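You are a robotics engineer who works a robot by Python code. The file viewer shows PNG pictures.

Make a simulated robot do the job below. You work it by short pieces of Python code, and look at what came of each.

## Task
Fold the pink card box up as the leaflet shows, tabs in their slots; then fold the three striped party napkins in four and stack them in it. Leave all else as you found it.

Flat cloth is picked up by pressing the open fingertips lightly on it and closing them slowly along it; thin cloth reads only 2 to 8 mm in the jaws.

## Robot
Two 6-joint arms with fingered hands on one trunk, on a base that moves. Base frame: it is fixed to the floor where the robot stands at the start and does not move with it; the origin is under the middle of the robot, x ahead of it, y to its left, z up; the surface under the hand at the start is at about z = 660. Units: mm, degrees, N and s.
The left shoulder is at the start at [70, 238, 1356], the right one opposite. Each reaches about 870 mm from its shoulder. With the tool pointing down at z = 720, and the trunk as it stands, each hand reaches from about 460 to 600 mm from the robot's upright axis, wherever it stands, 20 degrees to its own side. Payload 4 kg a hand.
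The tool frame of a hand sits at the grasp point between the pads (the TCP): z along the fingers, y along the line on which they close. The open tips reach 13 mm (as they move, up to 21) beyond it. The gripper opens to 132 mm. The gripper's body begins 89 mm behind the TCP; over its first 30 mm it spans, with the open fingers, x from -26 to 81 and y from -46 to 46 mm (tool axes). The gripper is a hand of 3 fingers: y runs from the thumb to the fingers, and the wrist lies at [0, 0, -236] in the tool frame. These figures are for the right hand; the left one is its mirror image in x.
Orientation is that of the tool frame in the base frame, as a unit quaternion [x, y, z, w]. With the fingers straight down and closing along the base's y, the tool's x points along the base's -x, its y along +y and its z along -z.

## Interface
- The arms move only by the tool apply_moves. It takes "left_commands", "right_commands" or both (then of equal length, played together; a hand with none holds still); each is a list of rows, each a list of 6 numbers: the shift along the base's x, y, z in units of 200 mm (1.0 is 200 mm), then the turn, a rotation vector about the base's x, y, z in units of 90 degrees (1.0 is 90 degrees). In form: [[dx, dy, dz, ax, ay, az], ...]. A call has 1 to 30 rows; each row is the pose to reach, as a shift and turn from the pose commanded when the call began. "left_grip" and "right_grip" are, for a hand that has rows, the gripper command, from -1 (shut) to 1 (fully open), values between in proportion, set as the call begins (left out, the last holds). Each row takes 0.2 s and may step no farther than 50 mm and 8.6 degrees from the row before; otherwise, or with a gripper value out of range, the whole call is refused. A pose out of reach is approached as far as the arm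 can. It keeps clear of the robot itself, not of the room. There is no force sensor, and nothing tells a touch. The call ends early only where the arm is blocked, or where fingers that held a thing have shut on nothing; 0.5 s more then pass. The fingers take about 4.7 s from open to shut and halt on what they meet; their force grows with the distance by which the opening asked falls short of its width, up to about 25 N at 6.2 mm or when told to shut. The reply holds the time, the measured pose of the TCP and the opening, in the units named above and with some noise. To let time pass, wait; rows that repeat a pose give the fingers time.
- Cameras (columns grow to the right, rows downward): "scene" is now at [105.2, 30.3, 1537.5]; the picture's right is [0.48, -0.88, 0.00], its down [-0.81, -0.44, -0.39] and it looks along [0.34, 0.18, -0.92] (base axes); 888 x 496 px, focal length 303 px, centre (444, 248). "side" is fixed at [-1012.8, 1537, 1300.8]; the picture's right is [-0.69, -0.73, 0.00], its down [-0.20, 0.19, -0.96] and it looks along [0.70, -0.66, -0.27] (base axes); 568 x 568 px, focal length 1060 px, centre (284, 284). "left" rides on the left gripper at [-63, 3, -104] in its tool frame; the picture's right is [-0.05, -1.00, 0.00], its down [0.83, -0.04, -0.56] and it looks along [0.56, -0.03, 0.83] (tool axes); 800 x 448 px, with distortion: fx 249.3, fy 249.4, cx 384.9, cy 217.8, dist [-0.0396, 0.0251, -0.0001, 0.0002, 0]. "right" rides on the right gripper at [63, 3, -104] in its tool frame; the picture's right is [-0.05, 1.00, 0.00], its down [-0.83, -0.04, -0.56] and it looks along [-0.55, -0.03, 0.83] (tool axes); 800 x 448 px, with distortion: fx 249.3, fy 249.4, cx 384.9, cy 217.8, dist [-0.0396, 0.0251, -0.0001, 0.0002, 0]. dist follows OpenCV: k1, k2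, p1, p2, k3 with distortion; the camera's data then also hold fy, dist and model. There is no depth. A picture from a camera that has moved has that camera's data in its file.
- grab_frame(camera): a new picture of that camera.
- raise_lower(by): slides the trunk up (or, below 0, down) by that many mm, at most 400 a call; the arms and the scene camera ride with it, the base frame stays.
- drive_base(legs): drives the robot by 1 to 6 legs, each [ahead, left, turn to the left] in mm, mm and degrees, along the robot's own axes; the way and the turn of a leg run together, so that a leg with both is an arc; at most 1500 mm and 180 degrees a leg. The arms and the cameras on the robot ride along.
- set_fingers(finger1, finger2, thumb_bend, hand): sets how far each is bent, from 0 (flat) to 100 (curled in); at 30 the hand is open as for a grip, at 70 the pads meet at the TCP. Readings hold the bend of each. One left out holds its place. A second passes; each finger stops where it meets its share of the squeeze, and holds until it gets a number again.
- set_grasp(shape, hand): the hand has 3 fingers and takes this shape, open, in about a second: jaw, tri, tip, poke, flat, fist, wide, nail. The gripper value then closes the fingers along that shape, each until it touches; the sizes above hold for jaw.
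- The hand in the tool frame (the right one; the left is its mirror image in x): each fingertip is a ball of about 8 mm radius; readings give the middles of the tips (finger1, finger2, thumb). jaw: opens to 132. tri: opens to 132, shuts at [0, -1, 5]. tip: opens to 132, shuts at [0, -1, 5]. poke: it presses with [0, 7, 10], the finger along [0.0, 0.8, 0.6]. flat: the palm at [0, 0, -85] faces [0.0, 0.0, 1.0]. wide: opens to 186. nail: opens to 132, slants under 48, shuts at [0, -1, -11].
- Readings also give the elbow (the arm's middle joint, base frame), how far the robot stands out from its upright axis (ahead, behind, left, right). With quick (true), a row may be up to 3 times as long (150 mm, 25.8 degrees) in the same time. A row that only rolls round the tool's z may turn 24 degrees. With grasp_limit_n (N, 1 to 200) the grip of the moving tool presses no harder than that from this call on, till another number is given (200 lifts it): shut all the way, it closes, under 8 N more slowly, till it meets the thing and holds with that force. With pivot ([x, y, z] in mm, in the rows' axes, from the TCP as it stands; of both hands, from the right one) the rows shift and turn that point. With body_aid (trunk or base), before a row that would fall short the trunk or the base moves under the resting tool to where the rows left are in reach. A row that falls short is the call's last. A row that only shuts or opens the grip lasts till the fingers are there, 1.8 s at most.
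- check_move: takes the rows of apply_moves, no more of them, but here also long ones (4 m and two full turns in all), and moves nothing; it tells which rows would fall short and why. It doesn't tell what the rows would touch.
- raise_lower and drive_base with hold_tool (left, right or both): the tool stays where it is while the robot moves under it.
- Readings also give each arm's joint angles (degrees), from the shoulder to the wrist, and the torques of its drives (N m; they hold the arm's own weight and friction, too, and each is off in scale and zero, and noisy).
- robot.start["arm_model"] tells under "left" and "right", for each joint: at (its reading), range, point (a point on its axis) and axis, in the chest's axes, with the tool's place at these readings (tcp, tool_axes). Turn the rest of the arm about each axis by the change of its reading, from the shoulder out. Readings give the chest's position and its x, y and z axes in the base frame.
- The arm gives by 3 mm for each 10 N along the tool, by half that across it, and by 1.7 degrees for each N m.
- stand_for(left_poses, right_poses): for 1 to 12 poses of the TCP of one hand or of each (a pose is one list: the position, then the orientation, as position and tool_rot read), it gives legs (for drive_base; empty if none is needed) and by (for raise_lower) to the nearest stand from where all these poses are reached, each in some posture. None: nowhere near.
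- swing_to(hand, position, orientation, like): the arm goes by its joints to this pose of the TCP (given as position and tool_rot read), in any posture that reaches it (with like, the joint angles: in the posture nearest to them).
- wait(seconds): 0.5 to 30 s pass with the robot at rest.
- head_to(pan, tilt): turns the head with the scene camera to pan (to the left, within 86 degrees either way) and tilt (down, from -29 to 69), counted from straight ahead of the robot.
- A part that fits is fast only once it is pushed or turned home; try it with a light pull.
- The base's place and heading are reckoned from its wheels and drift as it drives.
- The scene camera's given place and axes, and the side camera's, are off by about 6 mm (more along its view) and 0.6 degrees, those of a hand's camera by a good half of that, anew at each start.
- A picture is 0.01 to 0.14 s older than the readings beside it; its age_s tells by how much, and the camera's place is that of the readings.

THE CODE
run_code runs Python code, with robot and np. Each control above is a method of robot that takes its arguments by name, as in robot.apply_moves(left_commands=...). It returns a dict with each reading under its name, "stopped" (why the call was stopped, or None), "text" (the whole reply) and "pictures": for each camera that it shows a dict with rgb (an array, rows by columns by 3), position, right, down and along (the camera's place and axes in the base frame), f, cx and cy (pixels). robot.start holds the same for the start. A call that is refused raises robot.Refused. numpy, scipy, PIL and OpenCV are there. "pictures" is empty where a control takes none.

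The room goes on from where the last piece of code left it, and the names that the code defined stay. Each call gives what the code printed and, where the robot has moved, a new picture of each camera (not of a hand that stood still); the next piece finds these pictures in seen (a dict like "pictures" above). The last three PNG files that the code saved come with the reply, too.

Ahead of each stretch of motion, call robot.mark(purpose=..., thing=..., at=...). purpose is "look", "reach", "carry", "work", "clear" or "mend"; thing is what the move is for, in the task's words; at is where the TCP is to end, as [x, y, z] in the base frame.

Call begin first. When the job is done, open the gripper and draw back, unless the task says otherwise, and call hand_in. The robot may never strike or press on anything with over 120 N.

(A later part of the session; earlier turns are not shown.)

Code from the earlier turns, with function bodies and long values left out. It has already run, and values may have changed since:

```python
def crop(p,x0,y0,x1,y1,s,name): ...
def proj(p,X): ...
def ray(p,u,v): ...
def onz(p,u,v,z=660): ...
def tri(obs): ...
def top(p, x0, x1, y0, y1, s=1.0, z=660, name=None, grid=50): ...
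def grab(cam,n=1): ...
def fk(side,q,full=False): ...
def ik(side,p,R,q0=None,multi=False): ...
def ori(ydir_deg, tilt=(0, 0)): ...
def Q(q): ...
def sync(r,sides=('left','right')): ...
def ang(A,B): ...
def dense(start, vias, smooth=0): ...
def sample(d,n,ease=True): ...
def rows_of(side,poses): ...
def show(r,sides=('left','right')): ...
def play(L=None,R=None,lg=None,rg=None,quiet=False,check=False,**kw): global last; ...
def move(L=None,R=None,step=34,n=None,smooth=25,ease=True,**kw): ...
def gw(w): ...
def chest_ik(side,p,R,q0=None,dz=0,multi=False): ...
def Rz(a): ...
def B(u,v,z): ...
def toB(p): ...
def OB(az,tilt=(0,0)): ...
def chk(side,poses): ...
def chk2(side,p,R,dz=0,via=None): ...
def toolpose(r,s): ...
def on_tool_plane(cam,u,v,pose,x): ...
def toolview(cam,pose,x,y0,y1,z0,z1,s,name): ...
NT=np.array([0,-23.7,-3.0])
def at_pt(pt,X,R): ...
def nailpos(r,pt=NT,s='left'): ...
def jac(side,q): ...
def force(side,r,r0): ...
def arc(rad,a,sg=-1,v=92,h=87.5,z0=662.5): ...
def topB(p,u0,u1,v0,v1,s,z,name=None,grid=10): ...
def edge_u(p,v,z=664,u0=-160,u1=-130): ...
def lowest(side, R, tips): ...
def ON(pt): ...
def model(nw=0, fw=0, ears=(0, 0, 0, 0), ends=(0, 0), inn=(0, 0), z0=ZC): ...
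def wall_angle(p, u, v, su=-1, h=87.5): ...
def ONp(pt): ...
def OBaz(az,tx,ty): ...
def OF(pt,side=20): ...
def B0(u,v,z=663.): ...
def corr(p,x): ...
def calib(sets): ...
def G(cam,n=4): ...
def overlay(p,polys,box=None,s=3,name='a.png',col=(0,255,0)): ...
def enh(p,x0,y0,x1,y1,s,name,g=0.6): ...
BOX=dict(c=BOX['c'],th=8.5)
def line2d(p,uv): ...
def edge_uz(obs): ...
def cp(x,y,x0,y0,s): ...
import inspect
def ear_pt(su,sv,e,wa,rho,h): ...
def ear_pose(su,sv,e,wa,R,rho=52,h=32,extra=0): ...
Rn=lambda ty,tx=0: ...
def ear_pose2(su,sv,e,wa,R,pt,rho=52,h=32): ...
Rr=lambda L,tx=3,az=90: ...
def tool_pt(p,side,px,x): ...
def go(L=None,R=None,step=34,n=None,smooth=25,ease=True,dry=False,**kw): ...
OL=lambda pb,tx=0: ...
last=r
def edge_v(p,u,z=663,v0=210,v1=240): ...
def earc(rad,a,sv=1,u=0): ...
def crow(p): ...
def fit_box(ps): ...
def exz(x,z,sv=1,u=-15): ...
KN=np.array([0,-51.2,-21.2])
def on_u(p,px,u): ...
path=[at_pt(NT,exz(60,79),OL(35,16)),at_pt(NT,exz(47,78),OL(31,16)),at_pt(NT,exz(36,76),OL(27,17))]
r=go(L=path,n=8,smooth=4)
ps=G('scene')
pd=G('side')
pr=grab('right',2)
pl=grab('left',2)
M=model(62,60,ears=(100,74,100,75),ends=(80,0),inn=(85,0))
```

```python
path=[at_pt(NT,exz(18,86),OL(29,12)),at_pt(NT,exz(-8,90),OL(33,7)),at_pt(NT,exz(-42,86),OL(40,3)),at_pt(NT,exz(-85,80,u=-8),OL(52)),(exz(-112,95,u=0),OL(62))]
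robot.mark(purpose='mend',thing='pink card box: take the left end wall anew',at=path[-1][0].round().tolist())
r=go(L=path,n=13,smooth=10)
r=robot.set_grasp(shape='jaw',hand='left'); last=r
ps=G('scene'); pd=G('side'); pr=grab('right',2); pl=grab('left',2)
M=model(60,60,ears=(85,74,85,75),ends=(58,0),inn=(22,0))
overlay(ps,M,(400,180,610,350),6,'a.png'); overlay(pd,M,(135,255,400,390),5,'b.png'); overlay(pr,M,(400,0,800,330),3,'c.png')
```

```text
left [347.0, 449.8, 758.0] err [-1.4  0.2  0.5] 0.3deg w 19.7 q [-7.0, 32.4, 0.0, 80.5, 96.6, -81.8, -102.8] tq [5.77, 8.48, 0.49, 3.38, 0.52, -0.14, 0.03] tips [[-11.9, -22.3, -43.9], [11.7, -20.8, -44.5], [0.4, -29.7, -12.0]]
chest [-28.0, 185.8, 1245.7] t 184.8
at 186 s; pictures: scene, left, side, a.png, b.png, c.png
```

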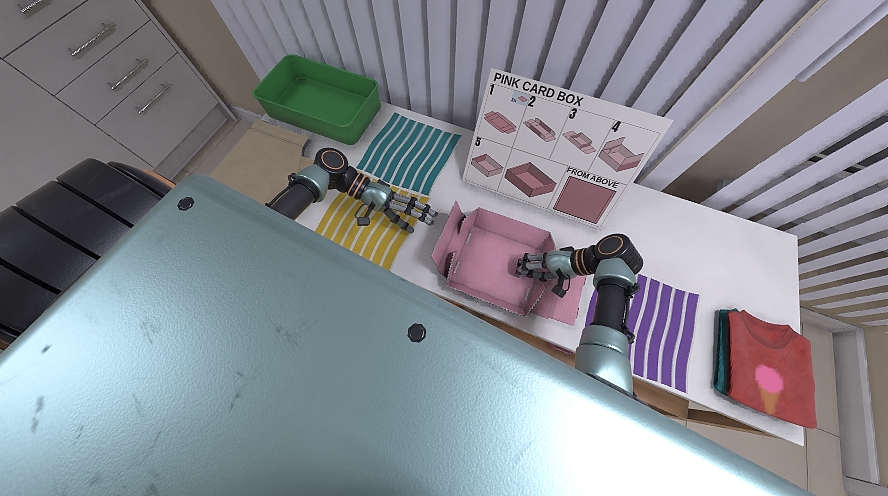

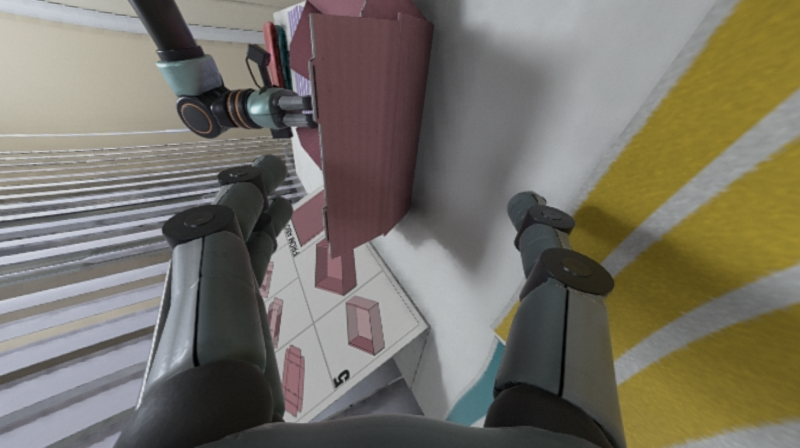

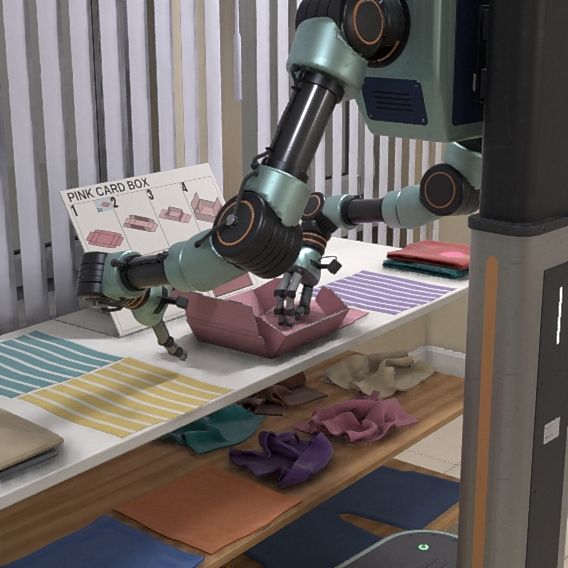

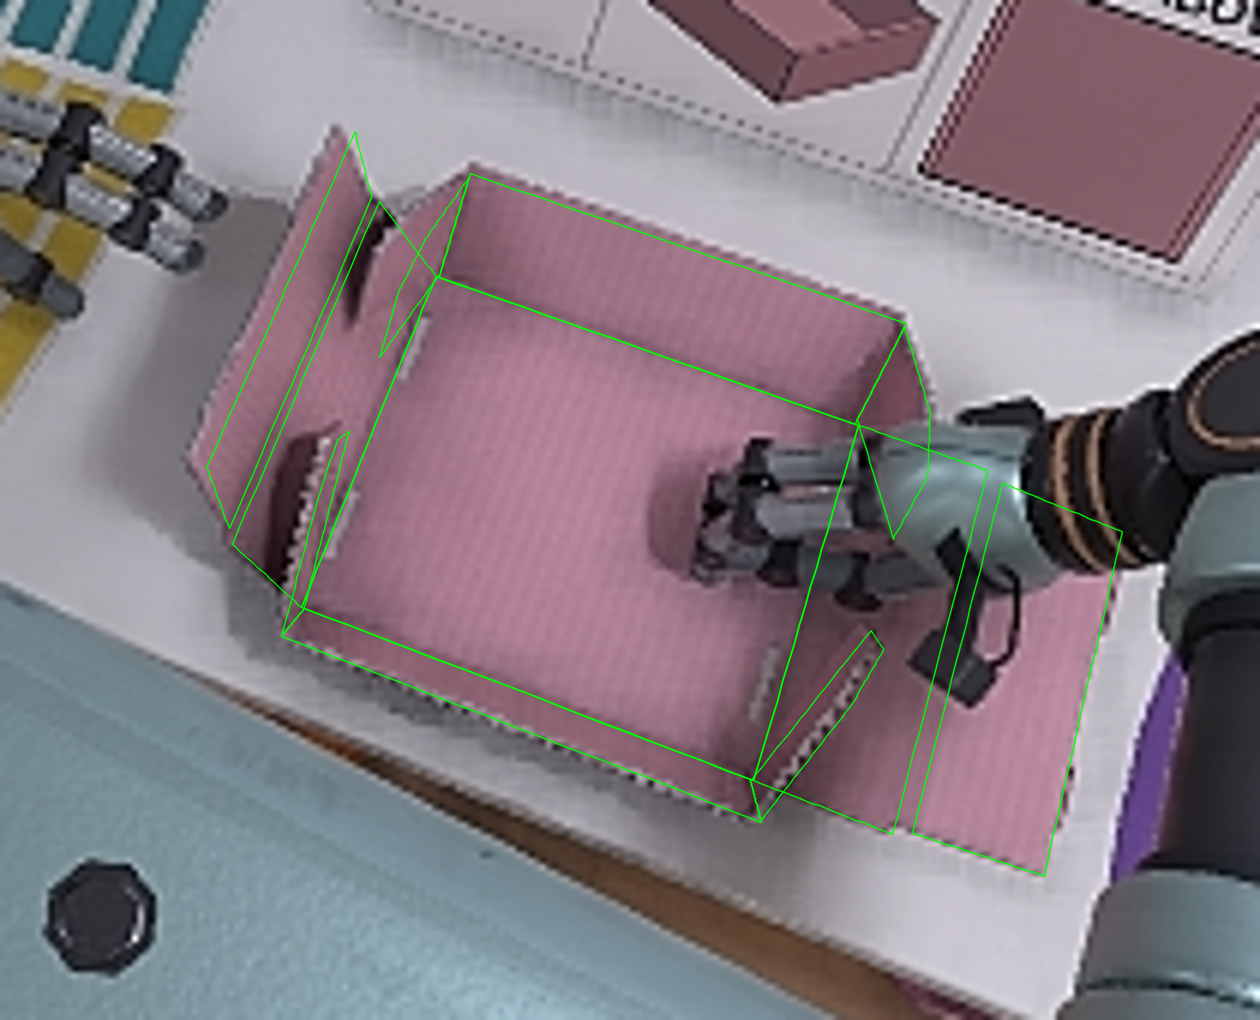

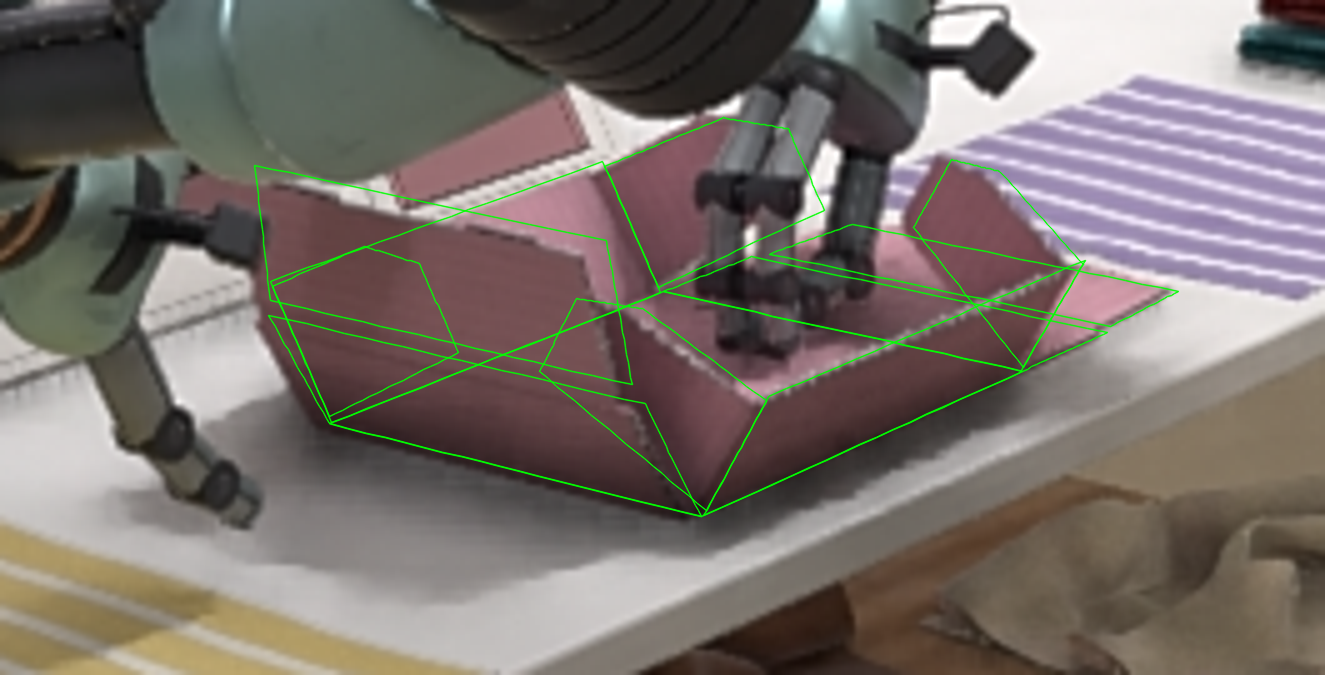

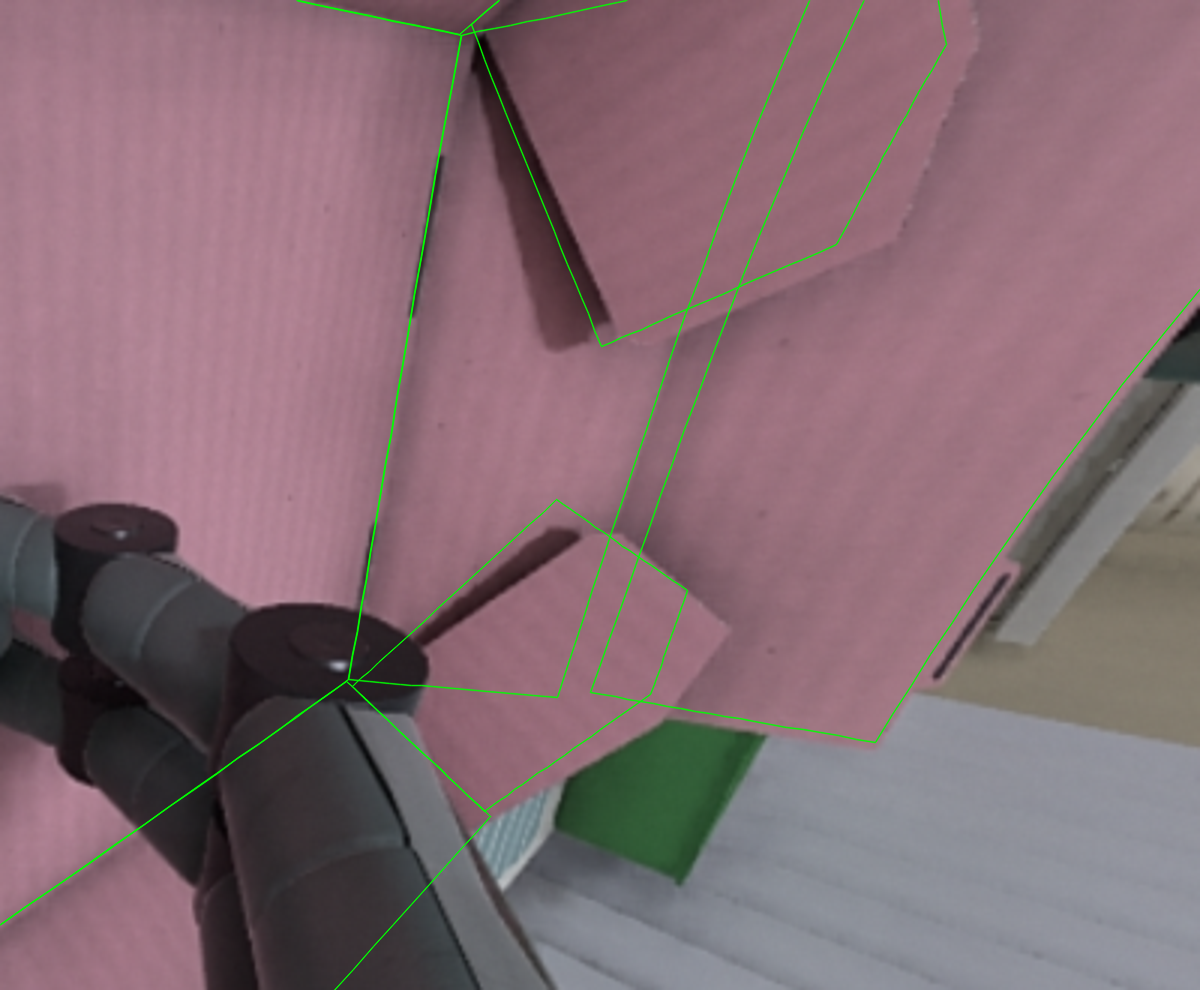

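```python
print(robot.start['arm_model']['left']['range'])
def chain(th,be):
    d=lambda a: np.array([-np.cos(np.radians(a)),np.sin(np.radians(a))])
    k1=60*d(th); k2=k1+7.5*d(th+be/2); return k1,k2,k2+55*d(th+be)
def jaw_pose(F,p,d,sv=1,u=0,tx=0):
    j=np.array([np.cos(np.radians(p)),np.sin(np.radians(p))]); C=np.array(F)-d/2*j
    R=OB(-90*sv,(tx,p*sv)); return at_pt([0,0,4.5],exz(C[0],C[1],sv,u),R)
def backstop(T): return np.degrees(np.arctan2(T[1],-T[0])+np.arcsin(9.5/np.hypot(*T)))
def solve(th,be,d,thb,back=11):
    tip=chain(th,be)[2]; best=None
    for p in np.arange(15,90,0.25):
        j=np.array([np.cos(np.radians(p)),np.sin(np.radians(p))]); a=np.array([j[1],-j[0]])
        F=tip+8*j+back*a; T=F-d*j
        if T[1]<14: continue
        e=abs(backstop(T)-thb)
        if best is None or e<best[0]: best=(e,p,F,T)
    return best
for th,be,thb in ((75,22,75),(75,35,73),(76,50,72),(77,65,72),(78,80,72),(78,90,72)):
    e,p,F,T=solve(th,be,100,thb); print(th,be,chain(th,be)[2].round(),'p',p,'F',F.round(),'T',T.round(),round(backstop(T)))
for F,p in (((-30,130),74),((3,131),79)):
    P,R=jaw_pose(F,p,100); print(chk2('left',P,R,via=(P+[0,30,10],OL(p-8))))
```

```text
[[-66.0, 170.0], [-23.0, 147.0], [0.0, 0.0], [2.0, 144.0], [-164.0, 164.0], [-115.0, 115.0], [-172.0, 172.0]]
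75 22 [ -9. 120.] p 78.25 F [  3. 126.] T [-17.  28.] 75
75 35 [  4. 117.] p 69.5 F [ 17. 121.] T [-18.  27.] 73
76 50 [ 19. 110.] p 59.25 F [ 33. 111.] T [-18.  25.] 72
77 65 [32. 99.] p 51.25 F [46. 99.] T [-17.  21.] 72
78 80 [42. 86.] p 44.0 F [55. 84.] T [-16.  14.] 66
78 90 [45. 76.] p 15.0 F [56. 68.] T [-41.  42.] 55
0 [  -2.   22.    0.   69.   98.  -86. -110.] OK
0 [  -0.   17.    0.   66.   98.  -87. -113.] OK
at 186 s; pictures: scene, side
```

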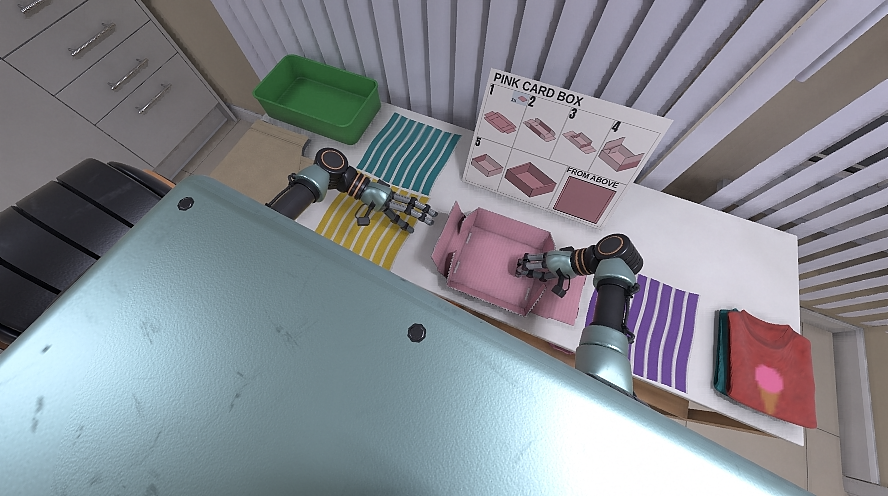

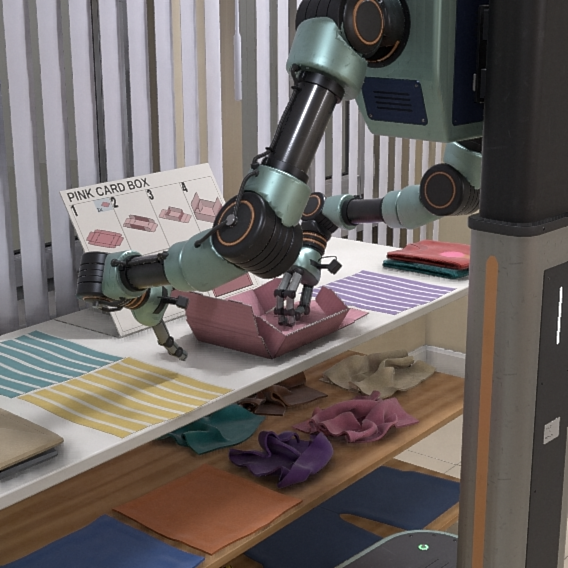

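```python
path=[jaw_pose((-58,139),69,100),jaw_pose((-28,134),75,100),jaw_pose((2,130),78.5,100)]
robot.mark(purpose='reach',thing='pink card box: left inner wall',at=path[-1][0].round().tolist())
r=go(L=path,n=11,smooth=10,lg=gw(83))
ps=G('scene'); pd=G('side'); pr=grab('right',2); pl=grab('left',2)
M=model(60,58,ears=(80,74,80,75),ends=(76,0),inn=(22,0))
overlay(pl,M,None,1.6,'a.png'); overlay(pd,M,(135,255,400,390),5,'b.png'); overlay(pr,M,(400,0,800,330),3,'c.png')
```

```text
left [362.5, 352.0, 745.3] err [-2.2  0.7  0.9] 0.1deg w 80.7 q [-1.1, 17.3, 0.0, 67.5, 97.9, -86.1, -112.0] tq [7.45, 4.53, 0.46, 3.52, 0.58, -0.34, -0.02] tips [[-12.3, 48.6, 5.5], [11.4, 49.7, 5.0], [-0.2, -49.1, 4.2]]
chest [-27.9, 185.5, 1245.7] t 188.2
at 188 s; pictures: scene, left, side, a.png, b.png, c.png
```

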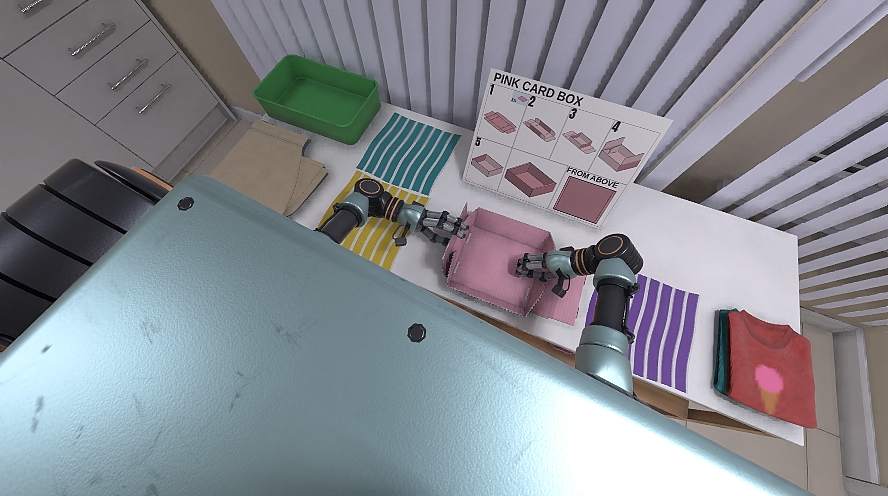

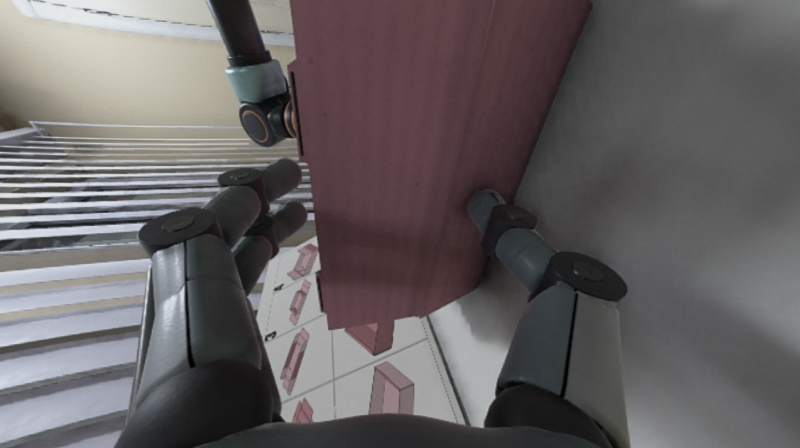

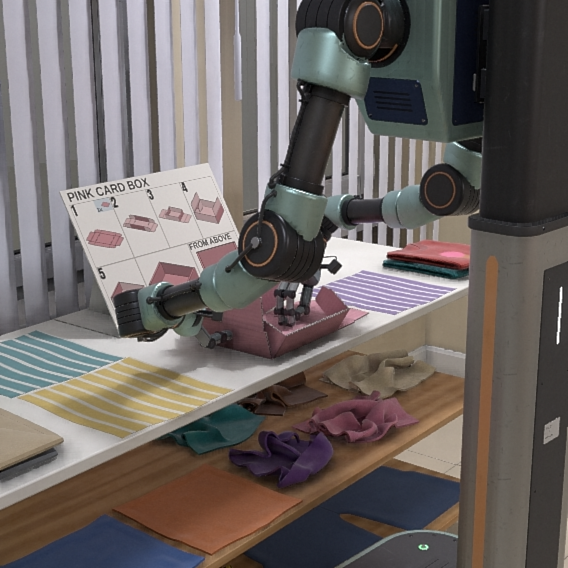

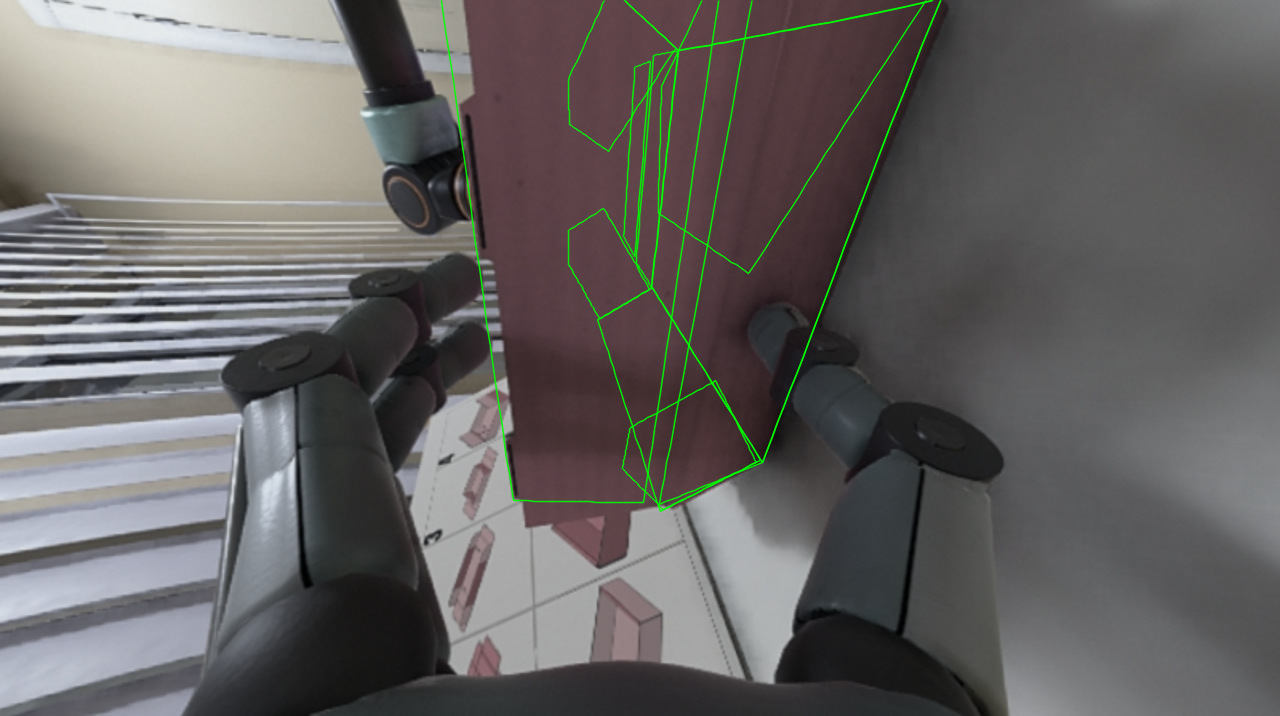

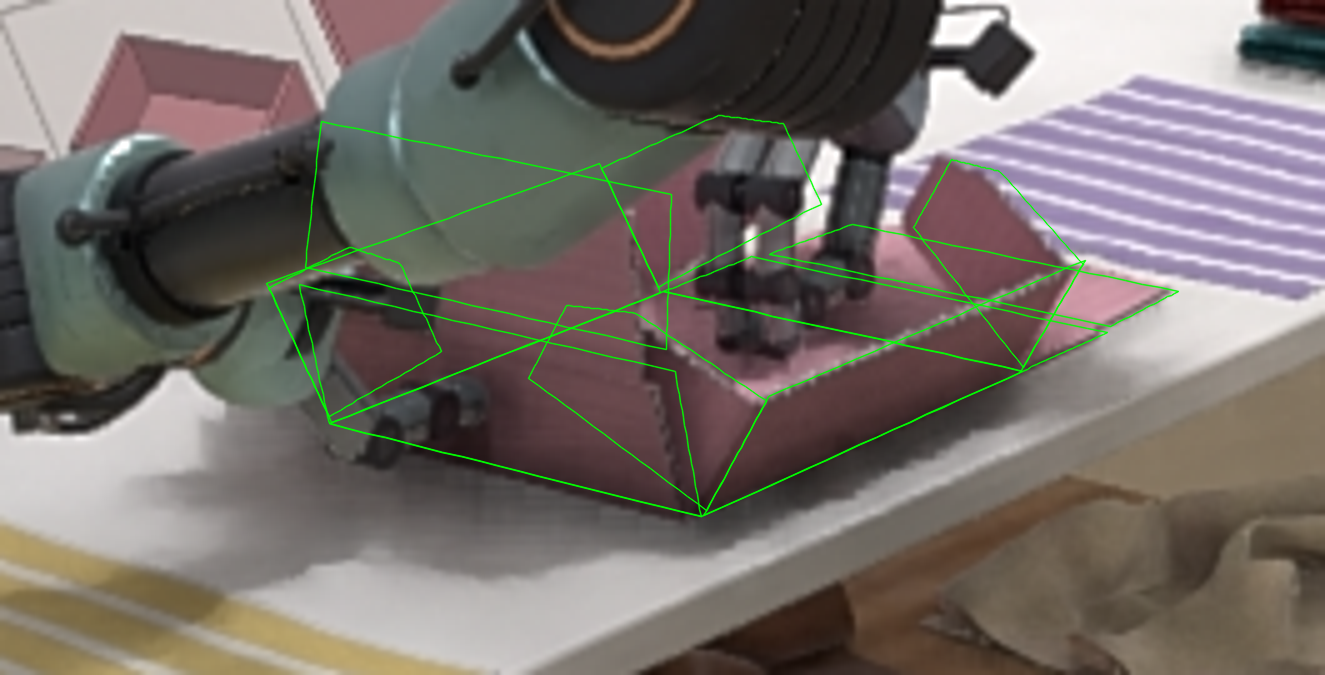

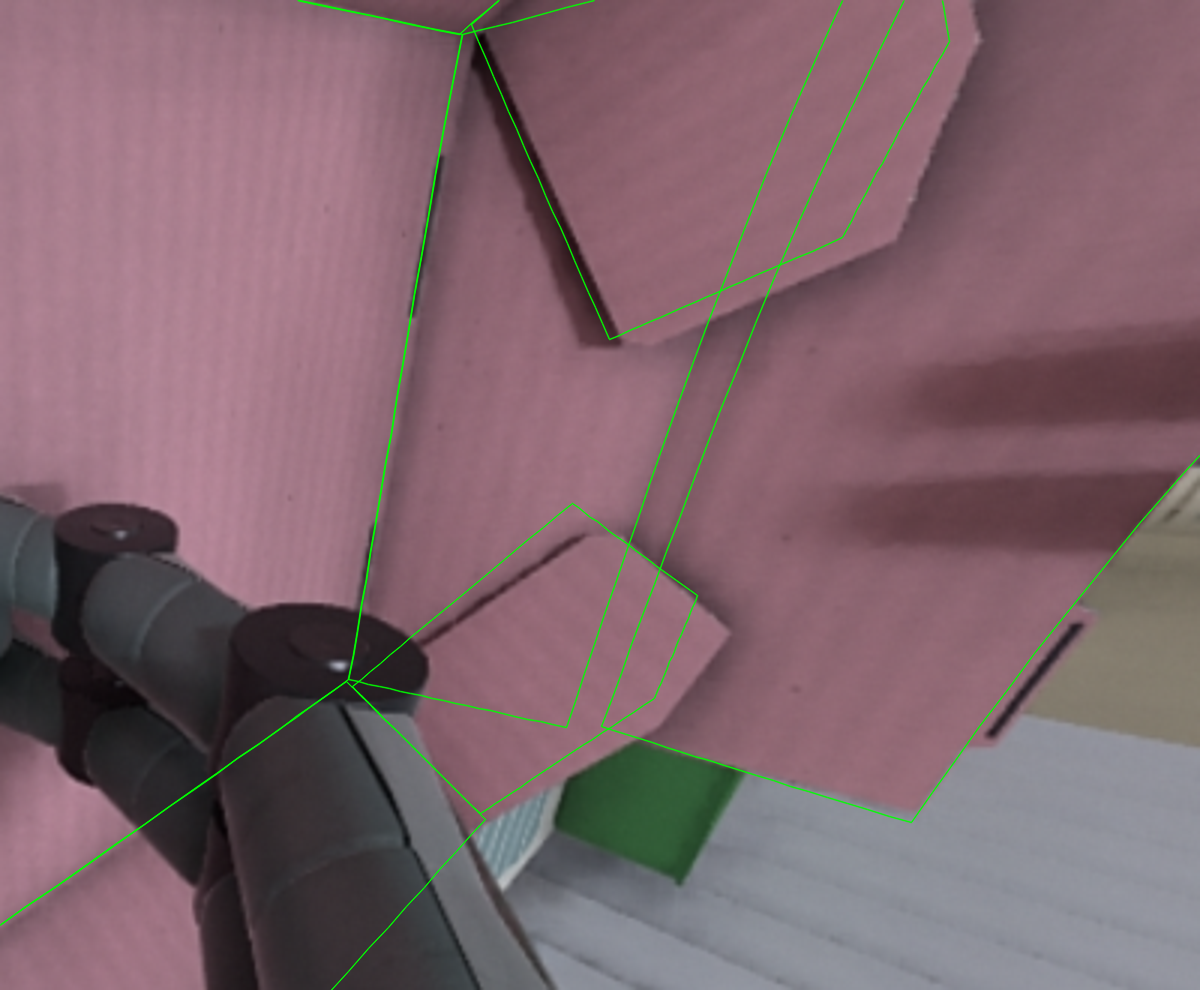

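```python
crop(pl,280,130,360,340,5,'a.png')
print('far tip corner (left cam)',on_u(pl,(329,329.5),81),on_u(pl,(329,329.5),79.5))
print('far tip corner (right cam)',on_u(pr,(400+912/3,812/3),81))
print('far knee (left cam)',on_u(pl,(412,317),87.5),'far base corner',on_u(pl,(476,289),87.5))
print('side near corner',on_u(pd,(135+632/5,255+208/5),-81))
X=tri([pl,pr],[(329,329.5),(400+912/3,812/3)]) if 'ps' in inspect.signature(tri).parameters else None
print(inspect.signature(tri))
P,R=toolpose(last,'left')
for t in last['left_fingertips']:
    X=toB(P+R@t); print(np.round([102.5-X[1],X[2]-662.5,X[0]],1))
for nm,px,x in (('f dist',(240,176),-21),('f mid',(178,227),-23),('th dist',(513,216),-9)):
    q=tool_pt(pl,'left',px,x); X=toB(P+R@q); print(nm,q,np.round([102.5-X[1],X[2]-662.5],1))
```

```text
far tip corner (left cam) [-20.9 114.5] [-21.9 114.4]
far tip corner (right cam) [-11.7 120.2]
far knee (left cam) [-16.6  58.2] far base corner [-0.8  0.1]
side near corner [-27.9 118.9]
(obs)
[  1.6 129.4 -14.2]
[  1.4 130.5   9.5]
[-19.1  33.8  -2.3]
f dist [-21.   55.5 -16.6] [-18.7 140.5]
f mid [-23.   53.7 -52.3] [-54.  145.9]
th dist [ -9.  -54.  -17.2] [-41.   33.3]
at 188 s; pictures: a.png
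```

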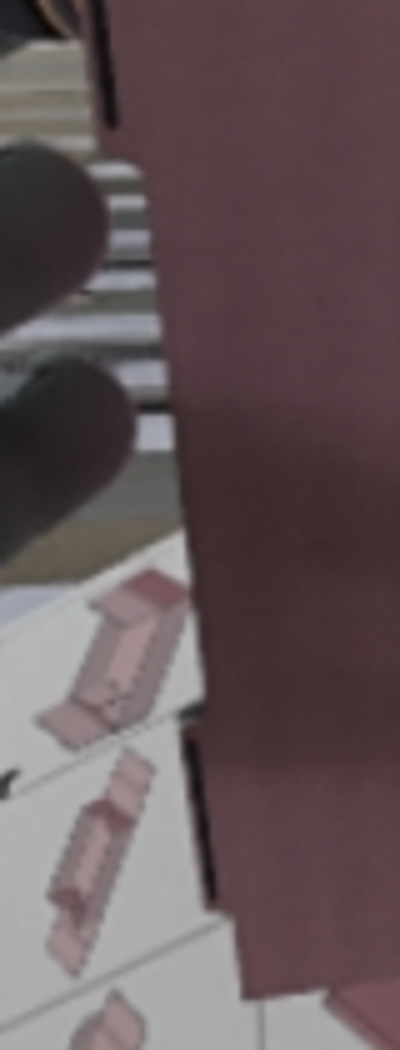

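```python
topB(ps,-110,110,70,170,5,781,'a.png',grid=10)
```

```text
at 188 s; pictures: a.png
```

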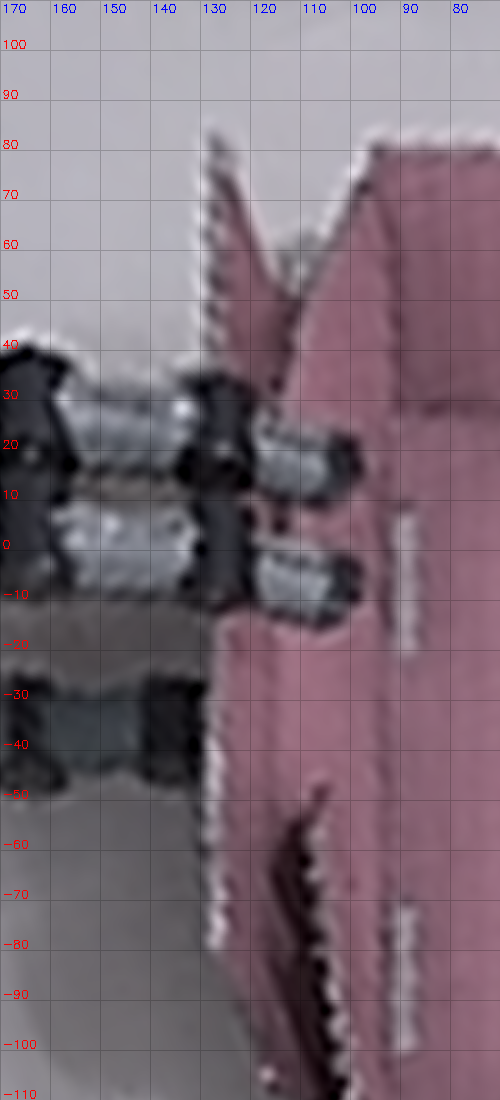

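```python
path=[jaw_pose((-7,130),86,98)]
robot.mark(purpose='reach',thing='pink card box: left inner wall',at=path[-1][0].round().tolist())
r=go(L=path,n=3,smooth=0)
ps=G('scene'); pl=grab('left',2)
topB(ps,-110,110,70,170,5,783,'a.png',grid=10)
def tipsxz(r,s='left'):
    P,R=toolpose(r,s); return [np.round([102.5-abs(X[1]),X[2]-662.5,X[0]],1).tolist() for X in (toB(P+R@t) for t in r[s+'_fingertips'])]
print(tipsxz(r))
```

```text
left [362.5, 355.3, 745.1] err [-1.7  1.5  1.2] 0.1deg w 83.2 q [2.9, 16.4, 0.0, 56.3, 103.6, -91.3, -119.4] tq [8.83, 3.48, 0.53, 3.42, 0.6, -0.34, 0.02] tips [[-12.3, 48.6, 5.5], [11.4, 49.7, 5.0], [1.1, -51.1, 5.0]]
chest [-28.0, 185.7, 1245.7] t 189.3
[[-7.9, 130.7, -13.8], [-8.3, 131.8, 9.9], [-15.2, 31.3, -0.4]]
at 189 s; pictures: scene, left, side, a.png
```

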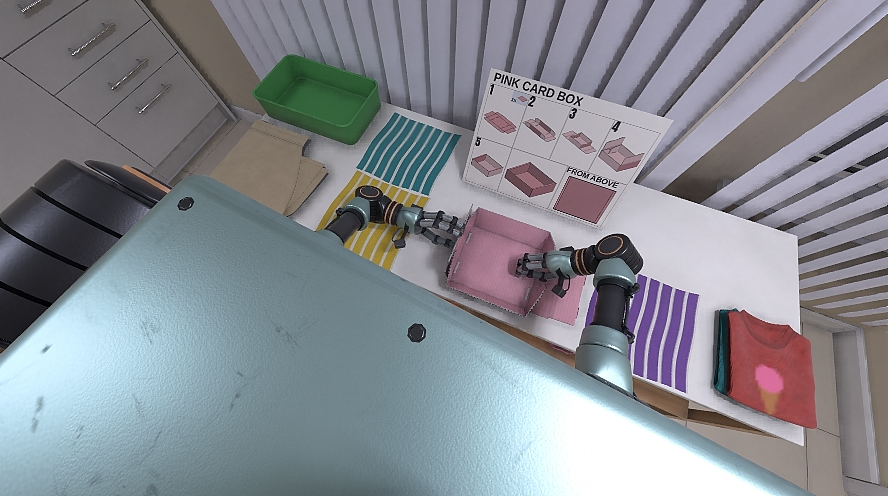

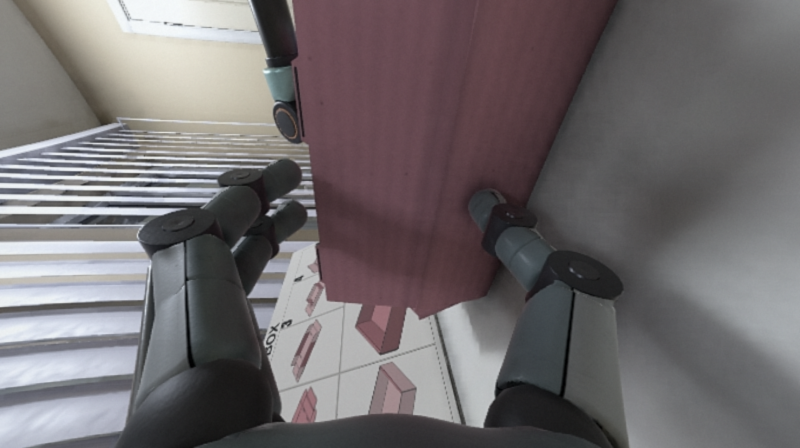

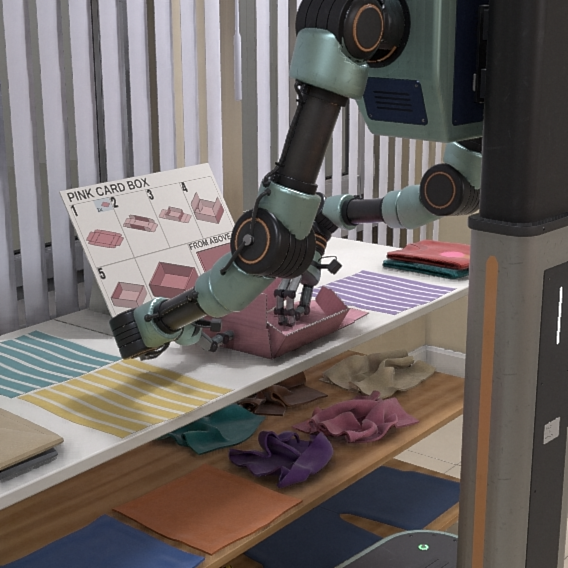

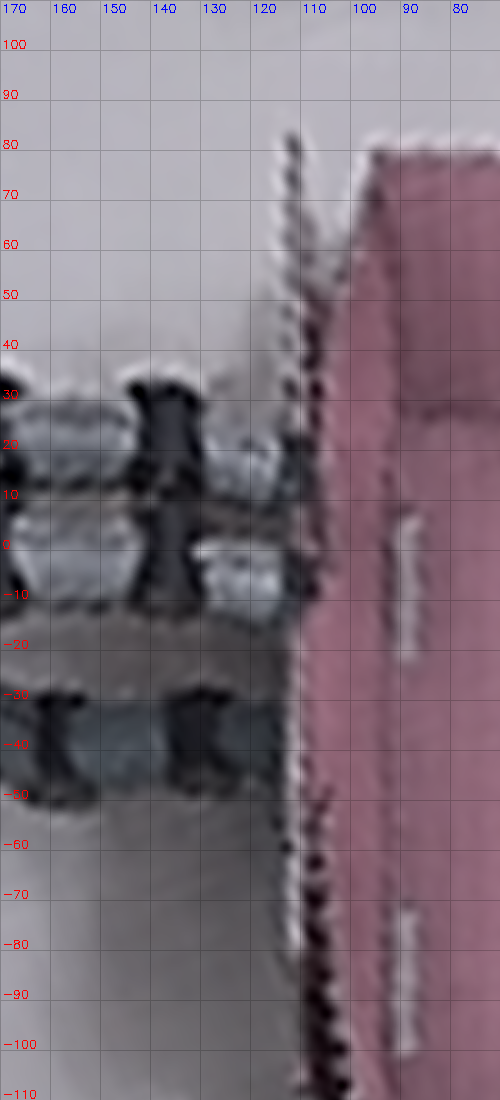

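```python
off=np.array([1.2,-1.2])
path=[jaw_pose(np.array(F)+off,p,100) for F,p in (((-7.5,126),85.5),((-2,125),82),((3.5,124),78.5),((13,119.5),71),((27.4,111.5),61.7),((40,98.5),53.6))]
robot.mark(purpose='work',thing='pink card box: left inner wall over',at=path[-1][0].round().tolist())
r=go(L=path,n=14,smooth=2); print(tipsxz(r))
ps=G('scene'); pd=G('side'); pr=grab('right',2); pl=grab('left',2)
M=model(65,63,ears=(100,74,100,75),ends=(77,0),inn=(70,0))
overlay(ps,M,(400,180,610,350),6,'a.png'); overlay(pd,M,(135,255,400,390),5,'b.png'); overlay(pr,M,(400,0,800,330),3,'c.png')
```

```text
left [367.8, 332.0, 722.3] err [-0.2  0.7  0.1] 0.4deg w 84.2 q [-5.4, 12.6, 0.0, 87.9, 67.1, -80.5, -92.3] tq [7.65, 3.22, 0.51, 3.84, 0.72, -0.08, -0.04] tips [[-11.9, 49.6, 5.6], [12.6, 49.6, 5.0], [1.1, -51.1, 5.0]]
chest [-28.0, 185.4, 1245.7] t 193.2
[[40.9, 96.6, -11.8], [40.3, 97.0, 12.7], [-18.9, 15.5, 0.9]]
at 193 s; pictures: scene, left, side, a.png, b.png, c.png
```

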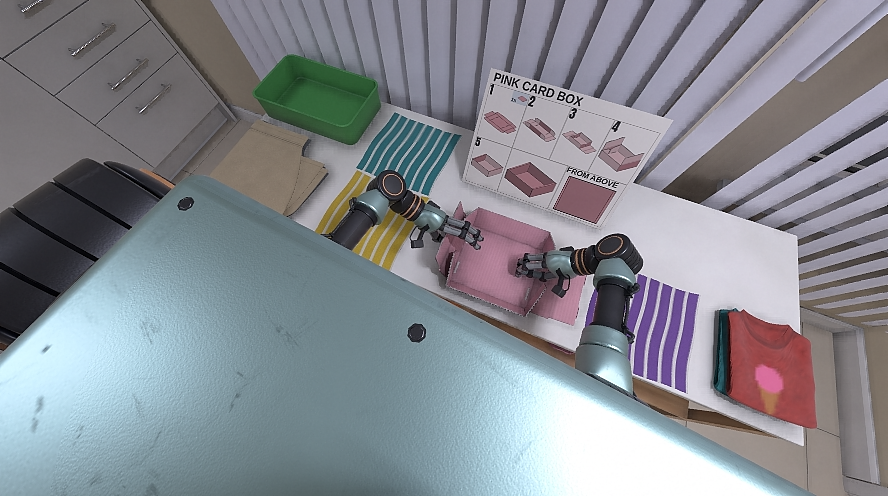

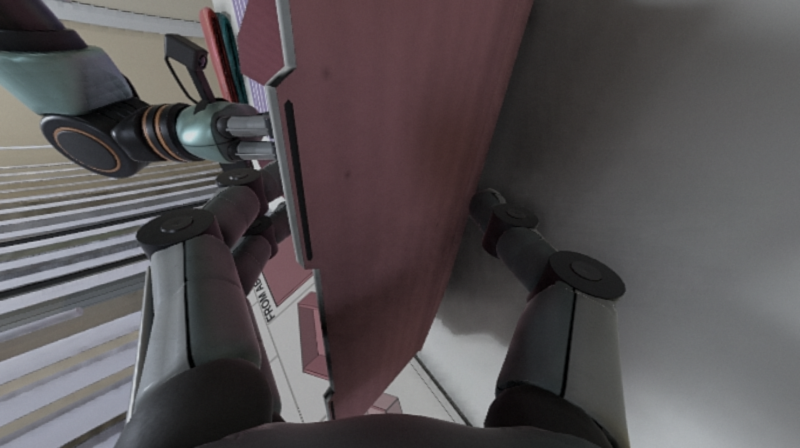

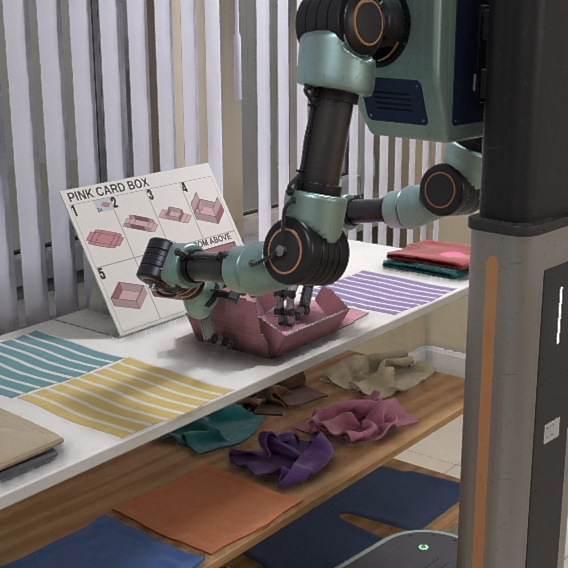

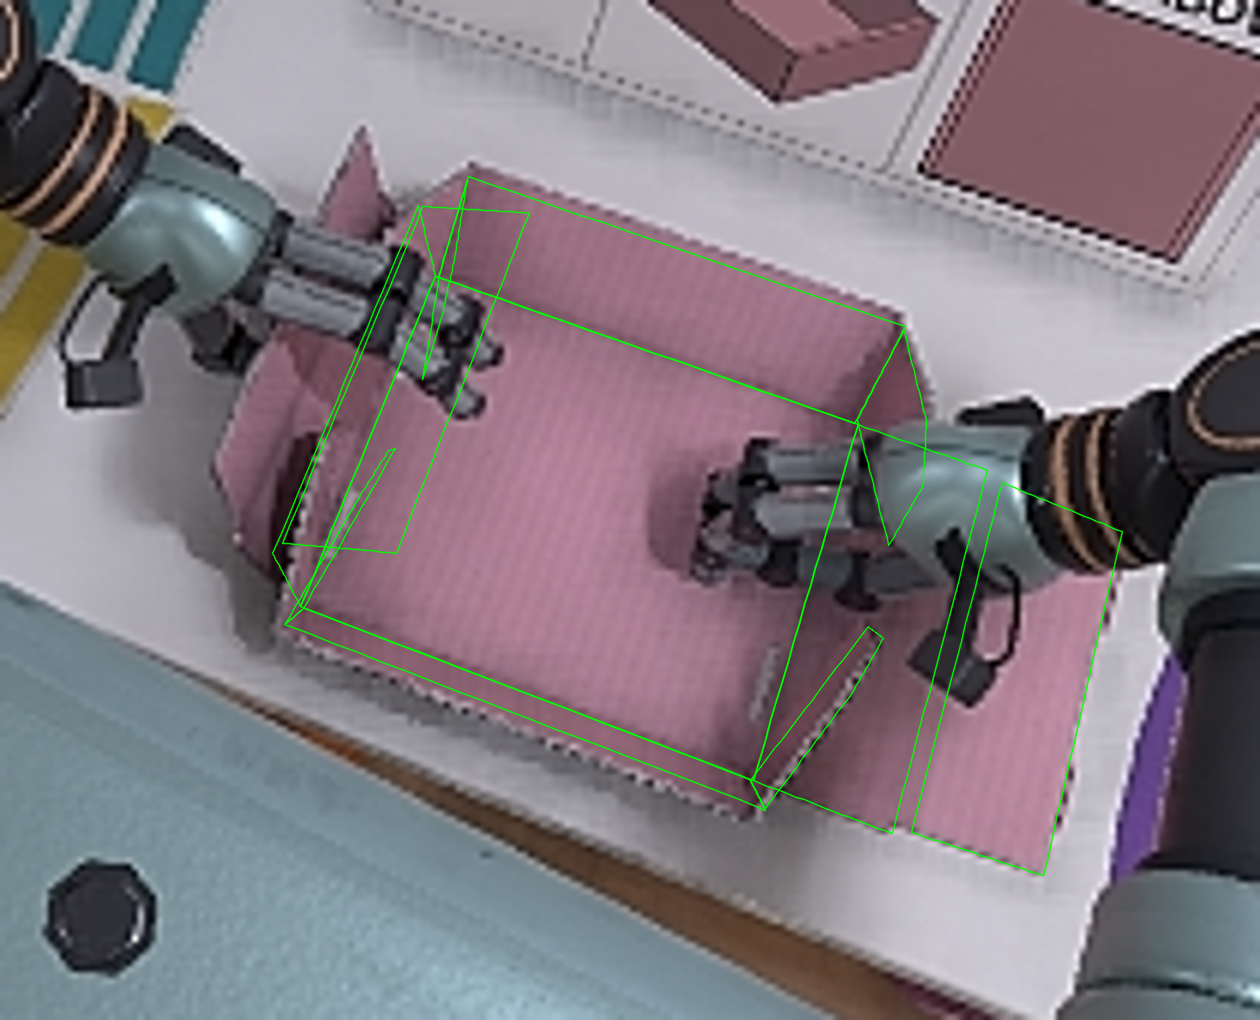

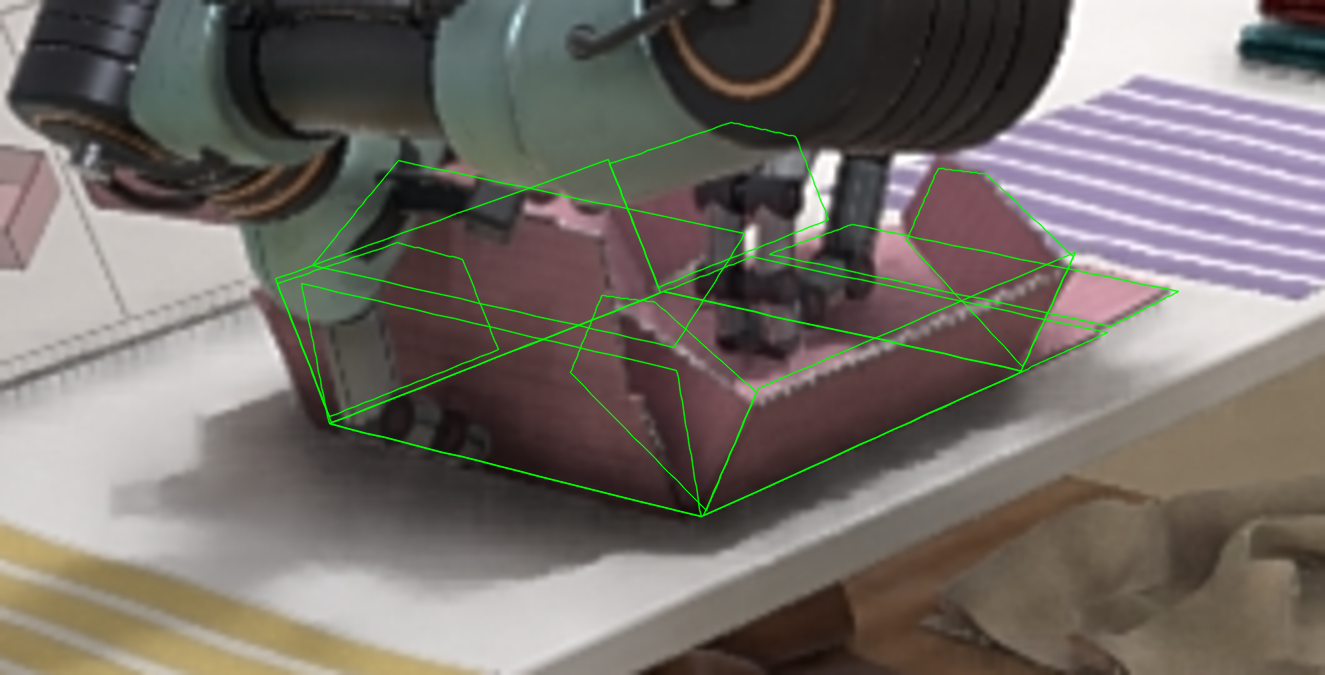

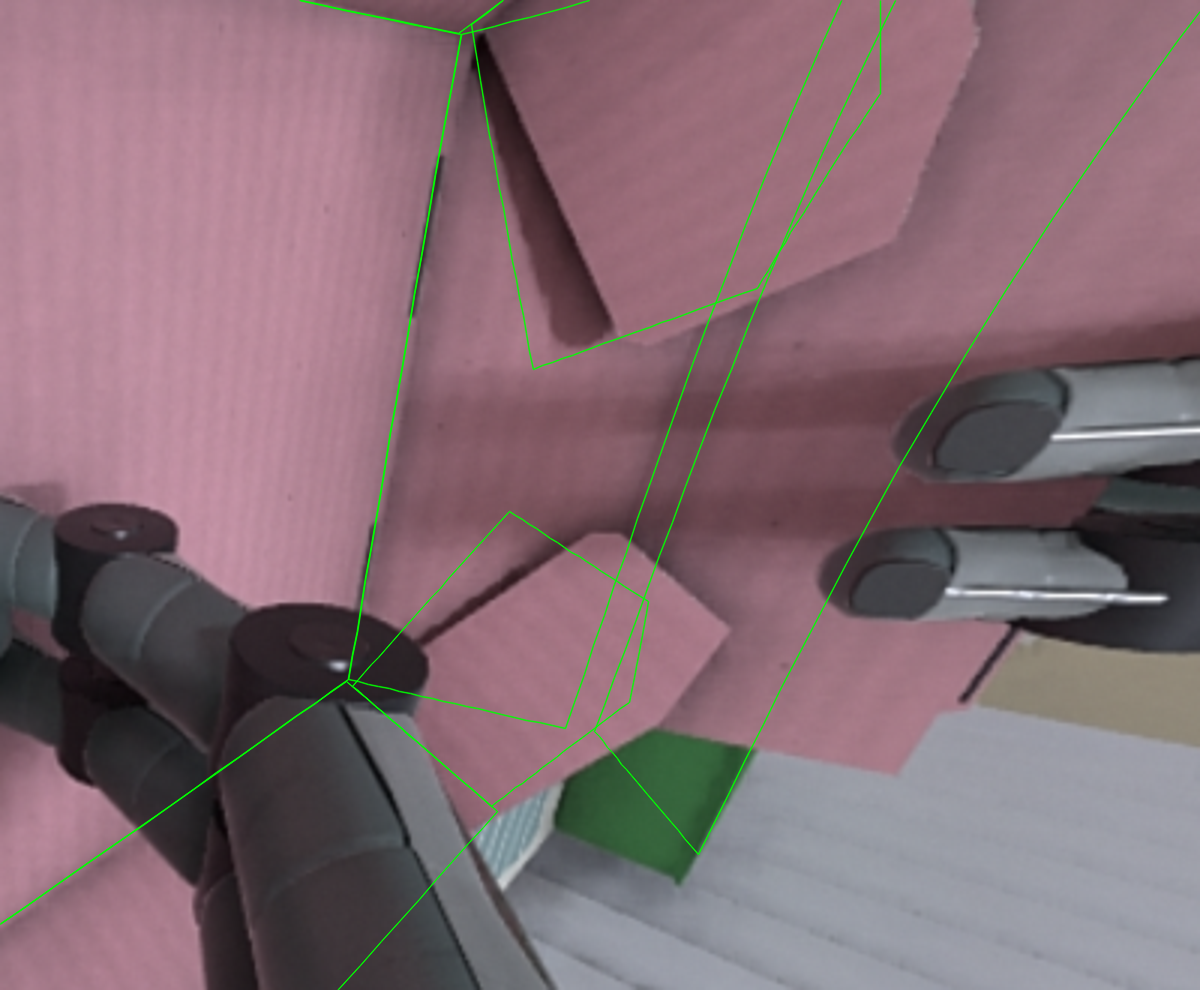

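```python
def pin_pose(C,p,sv=1,u=0,tx=0): return at_pt([0,0,4.5],exz(C[0],C[1],sv,u),OB(-90*sv,(tx,p*sv)))
path=[pin_pose((-22,78),35),pin_pose((-47,95),16)]
robot.mark(purpose='mend',thing='pink card box: pinch the left inner wall',at=path[-1][0].round().tolist())
r=go(L=path,n=13,smooth=10,lg=-1)
if r['left_width']>5: r=robot.wait(seconds=0.5); last=r
print(tipsxz(r),r['left_width'])
pd=G('side'); crop(pd,135,255,400,390,5,'b.png')
for C,p,tx in (((-47,75),8,8),((-36,55),5,15),((-32,49),5,18),((-32,49),2,22)):
    P,R=pin_pose(C,p,tx=tx); print(C,p,tx,chk2('left',P,R,via=(P+[0,15,10],R)))
```

```text
left [358.6, 386.6, 761.7] err [-0.2 -0.1 -0.1] 0.6deg w 38.1 q [-4.2, 2.7, 0.0, 111.2, 19.6, -104.0, -77.7] tq [7.66, 0.24, 0.47, 3.92, 0.15, -0.07, -0.03] tips [[-12.2, 8.3, 6.0], [11.9, 8.3, 5.2], [0.0, -51.0, 3.8]]
chest [-27.9, 185.1, 1245.7] t 196.3
[[-43.0, 95.9, -12.1], [-42.8, 94.6, 11.6], [-79.2, 86.1, -0.8]] 19.4
(-47, 75) 8 8 0 [   2.   -4.    0.  101.    6. -111.  -81.] OK
(-36, 55) 5 15 0 [   8.   -6.    0.   90.    1. -112.  -82.] OK
(-32, 49) 5 18 0 [  10.   -6.    0.   86.    1. -113.  -81.] OK
(-32, 49) 2 22 1 [  13.   -7.    0.   80.   -2. -115.  -81.] (row 1: joint 5 at its end (1 is at the shoulder); short by 7.0 mm and 7.0 degre
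at 198 s; pictures: scene, left, side, b.png
```

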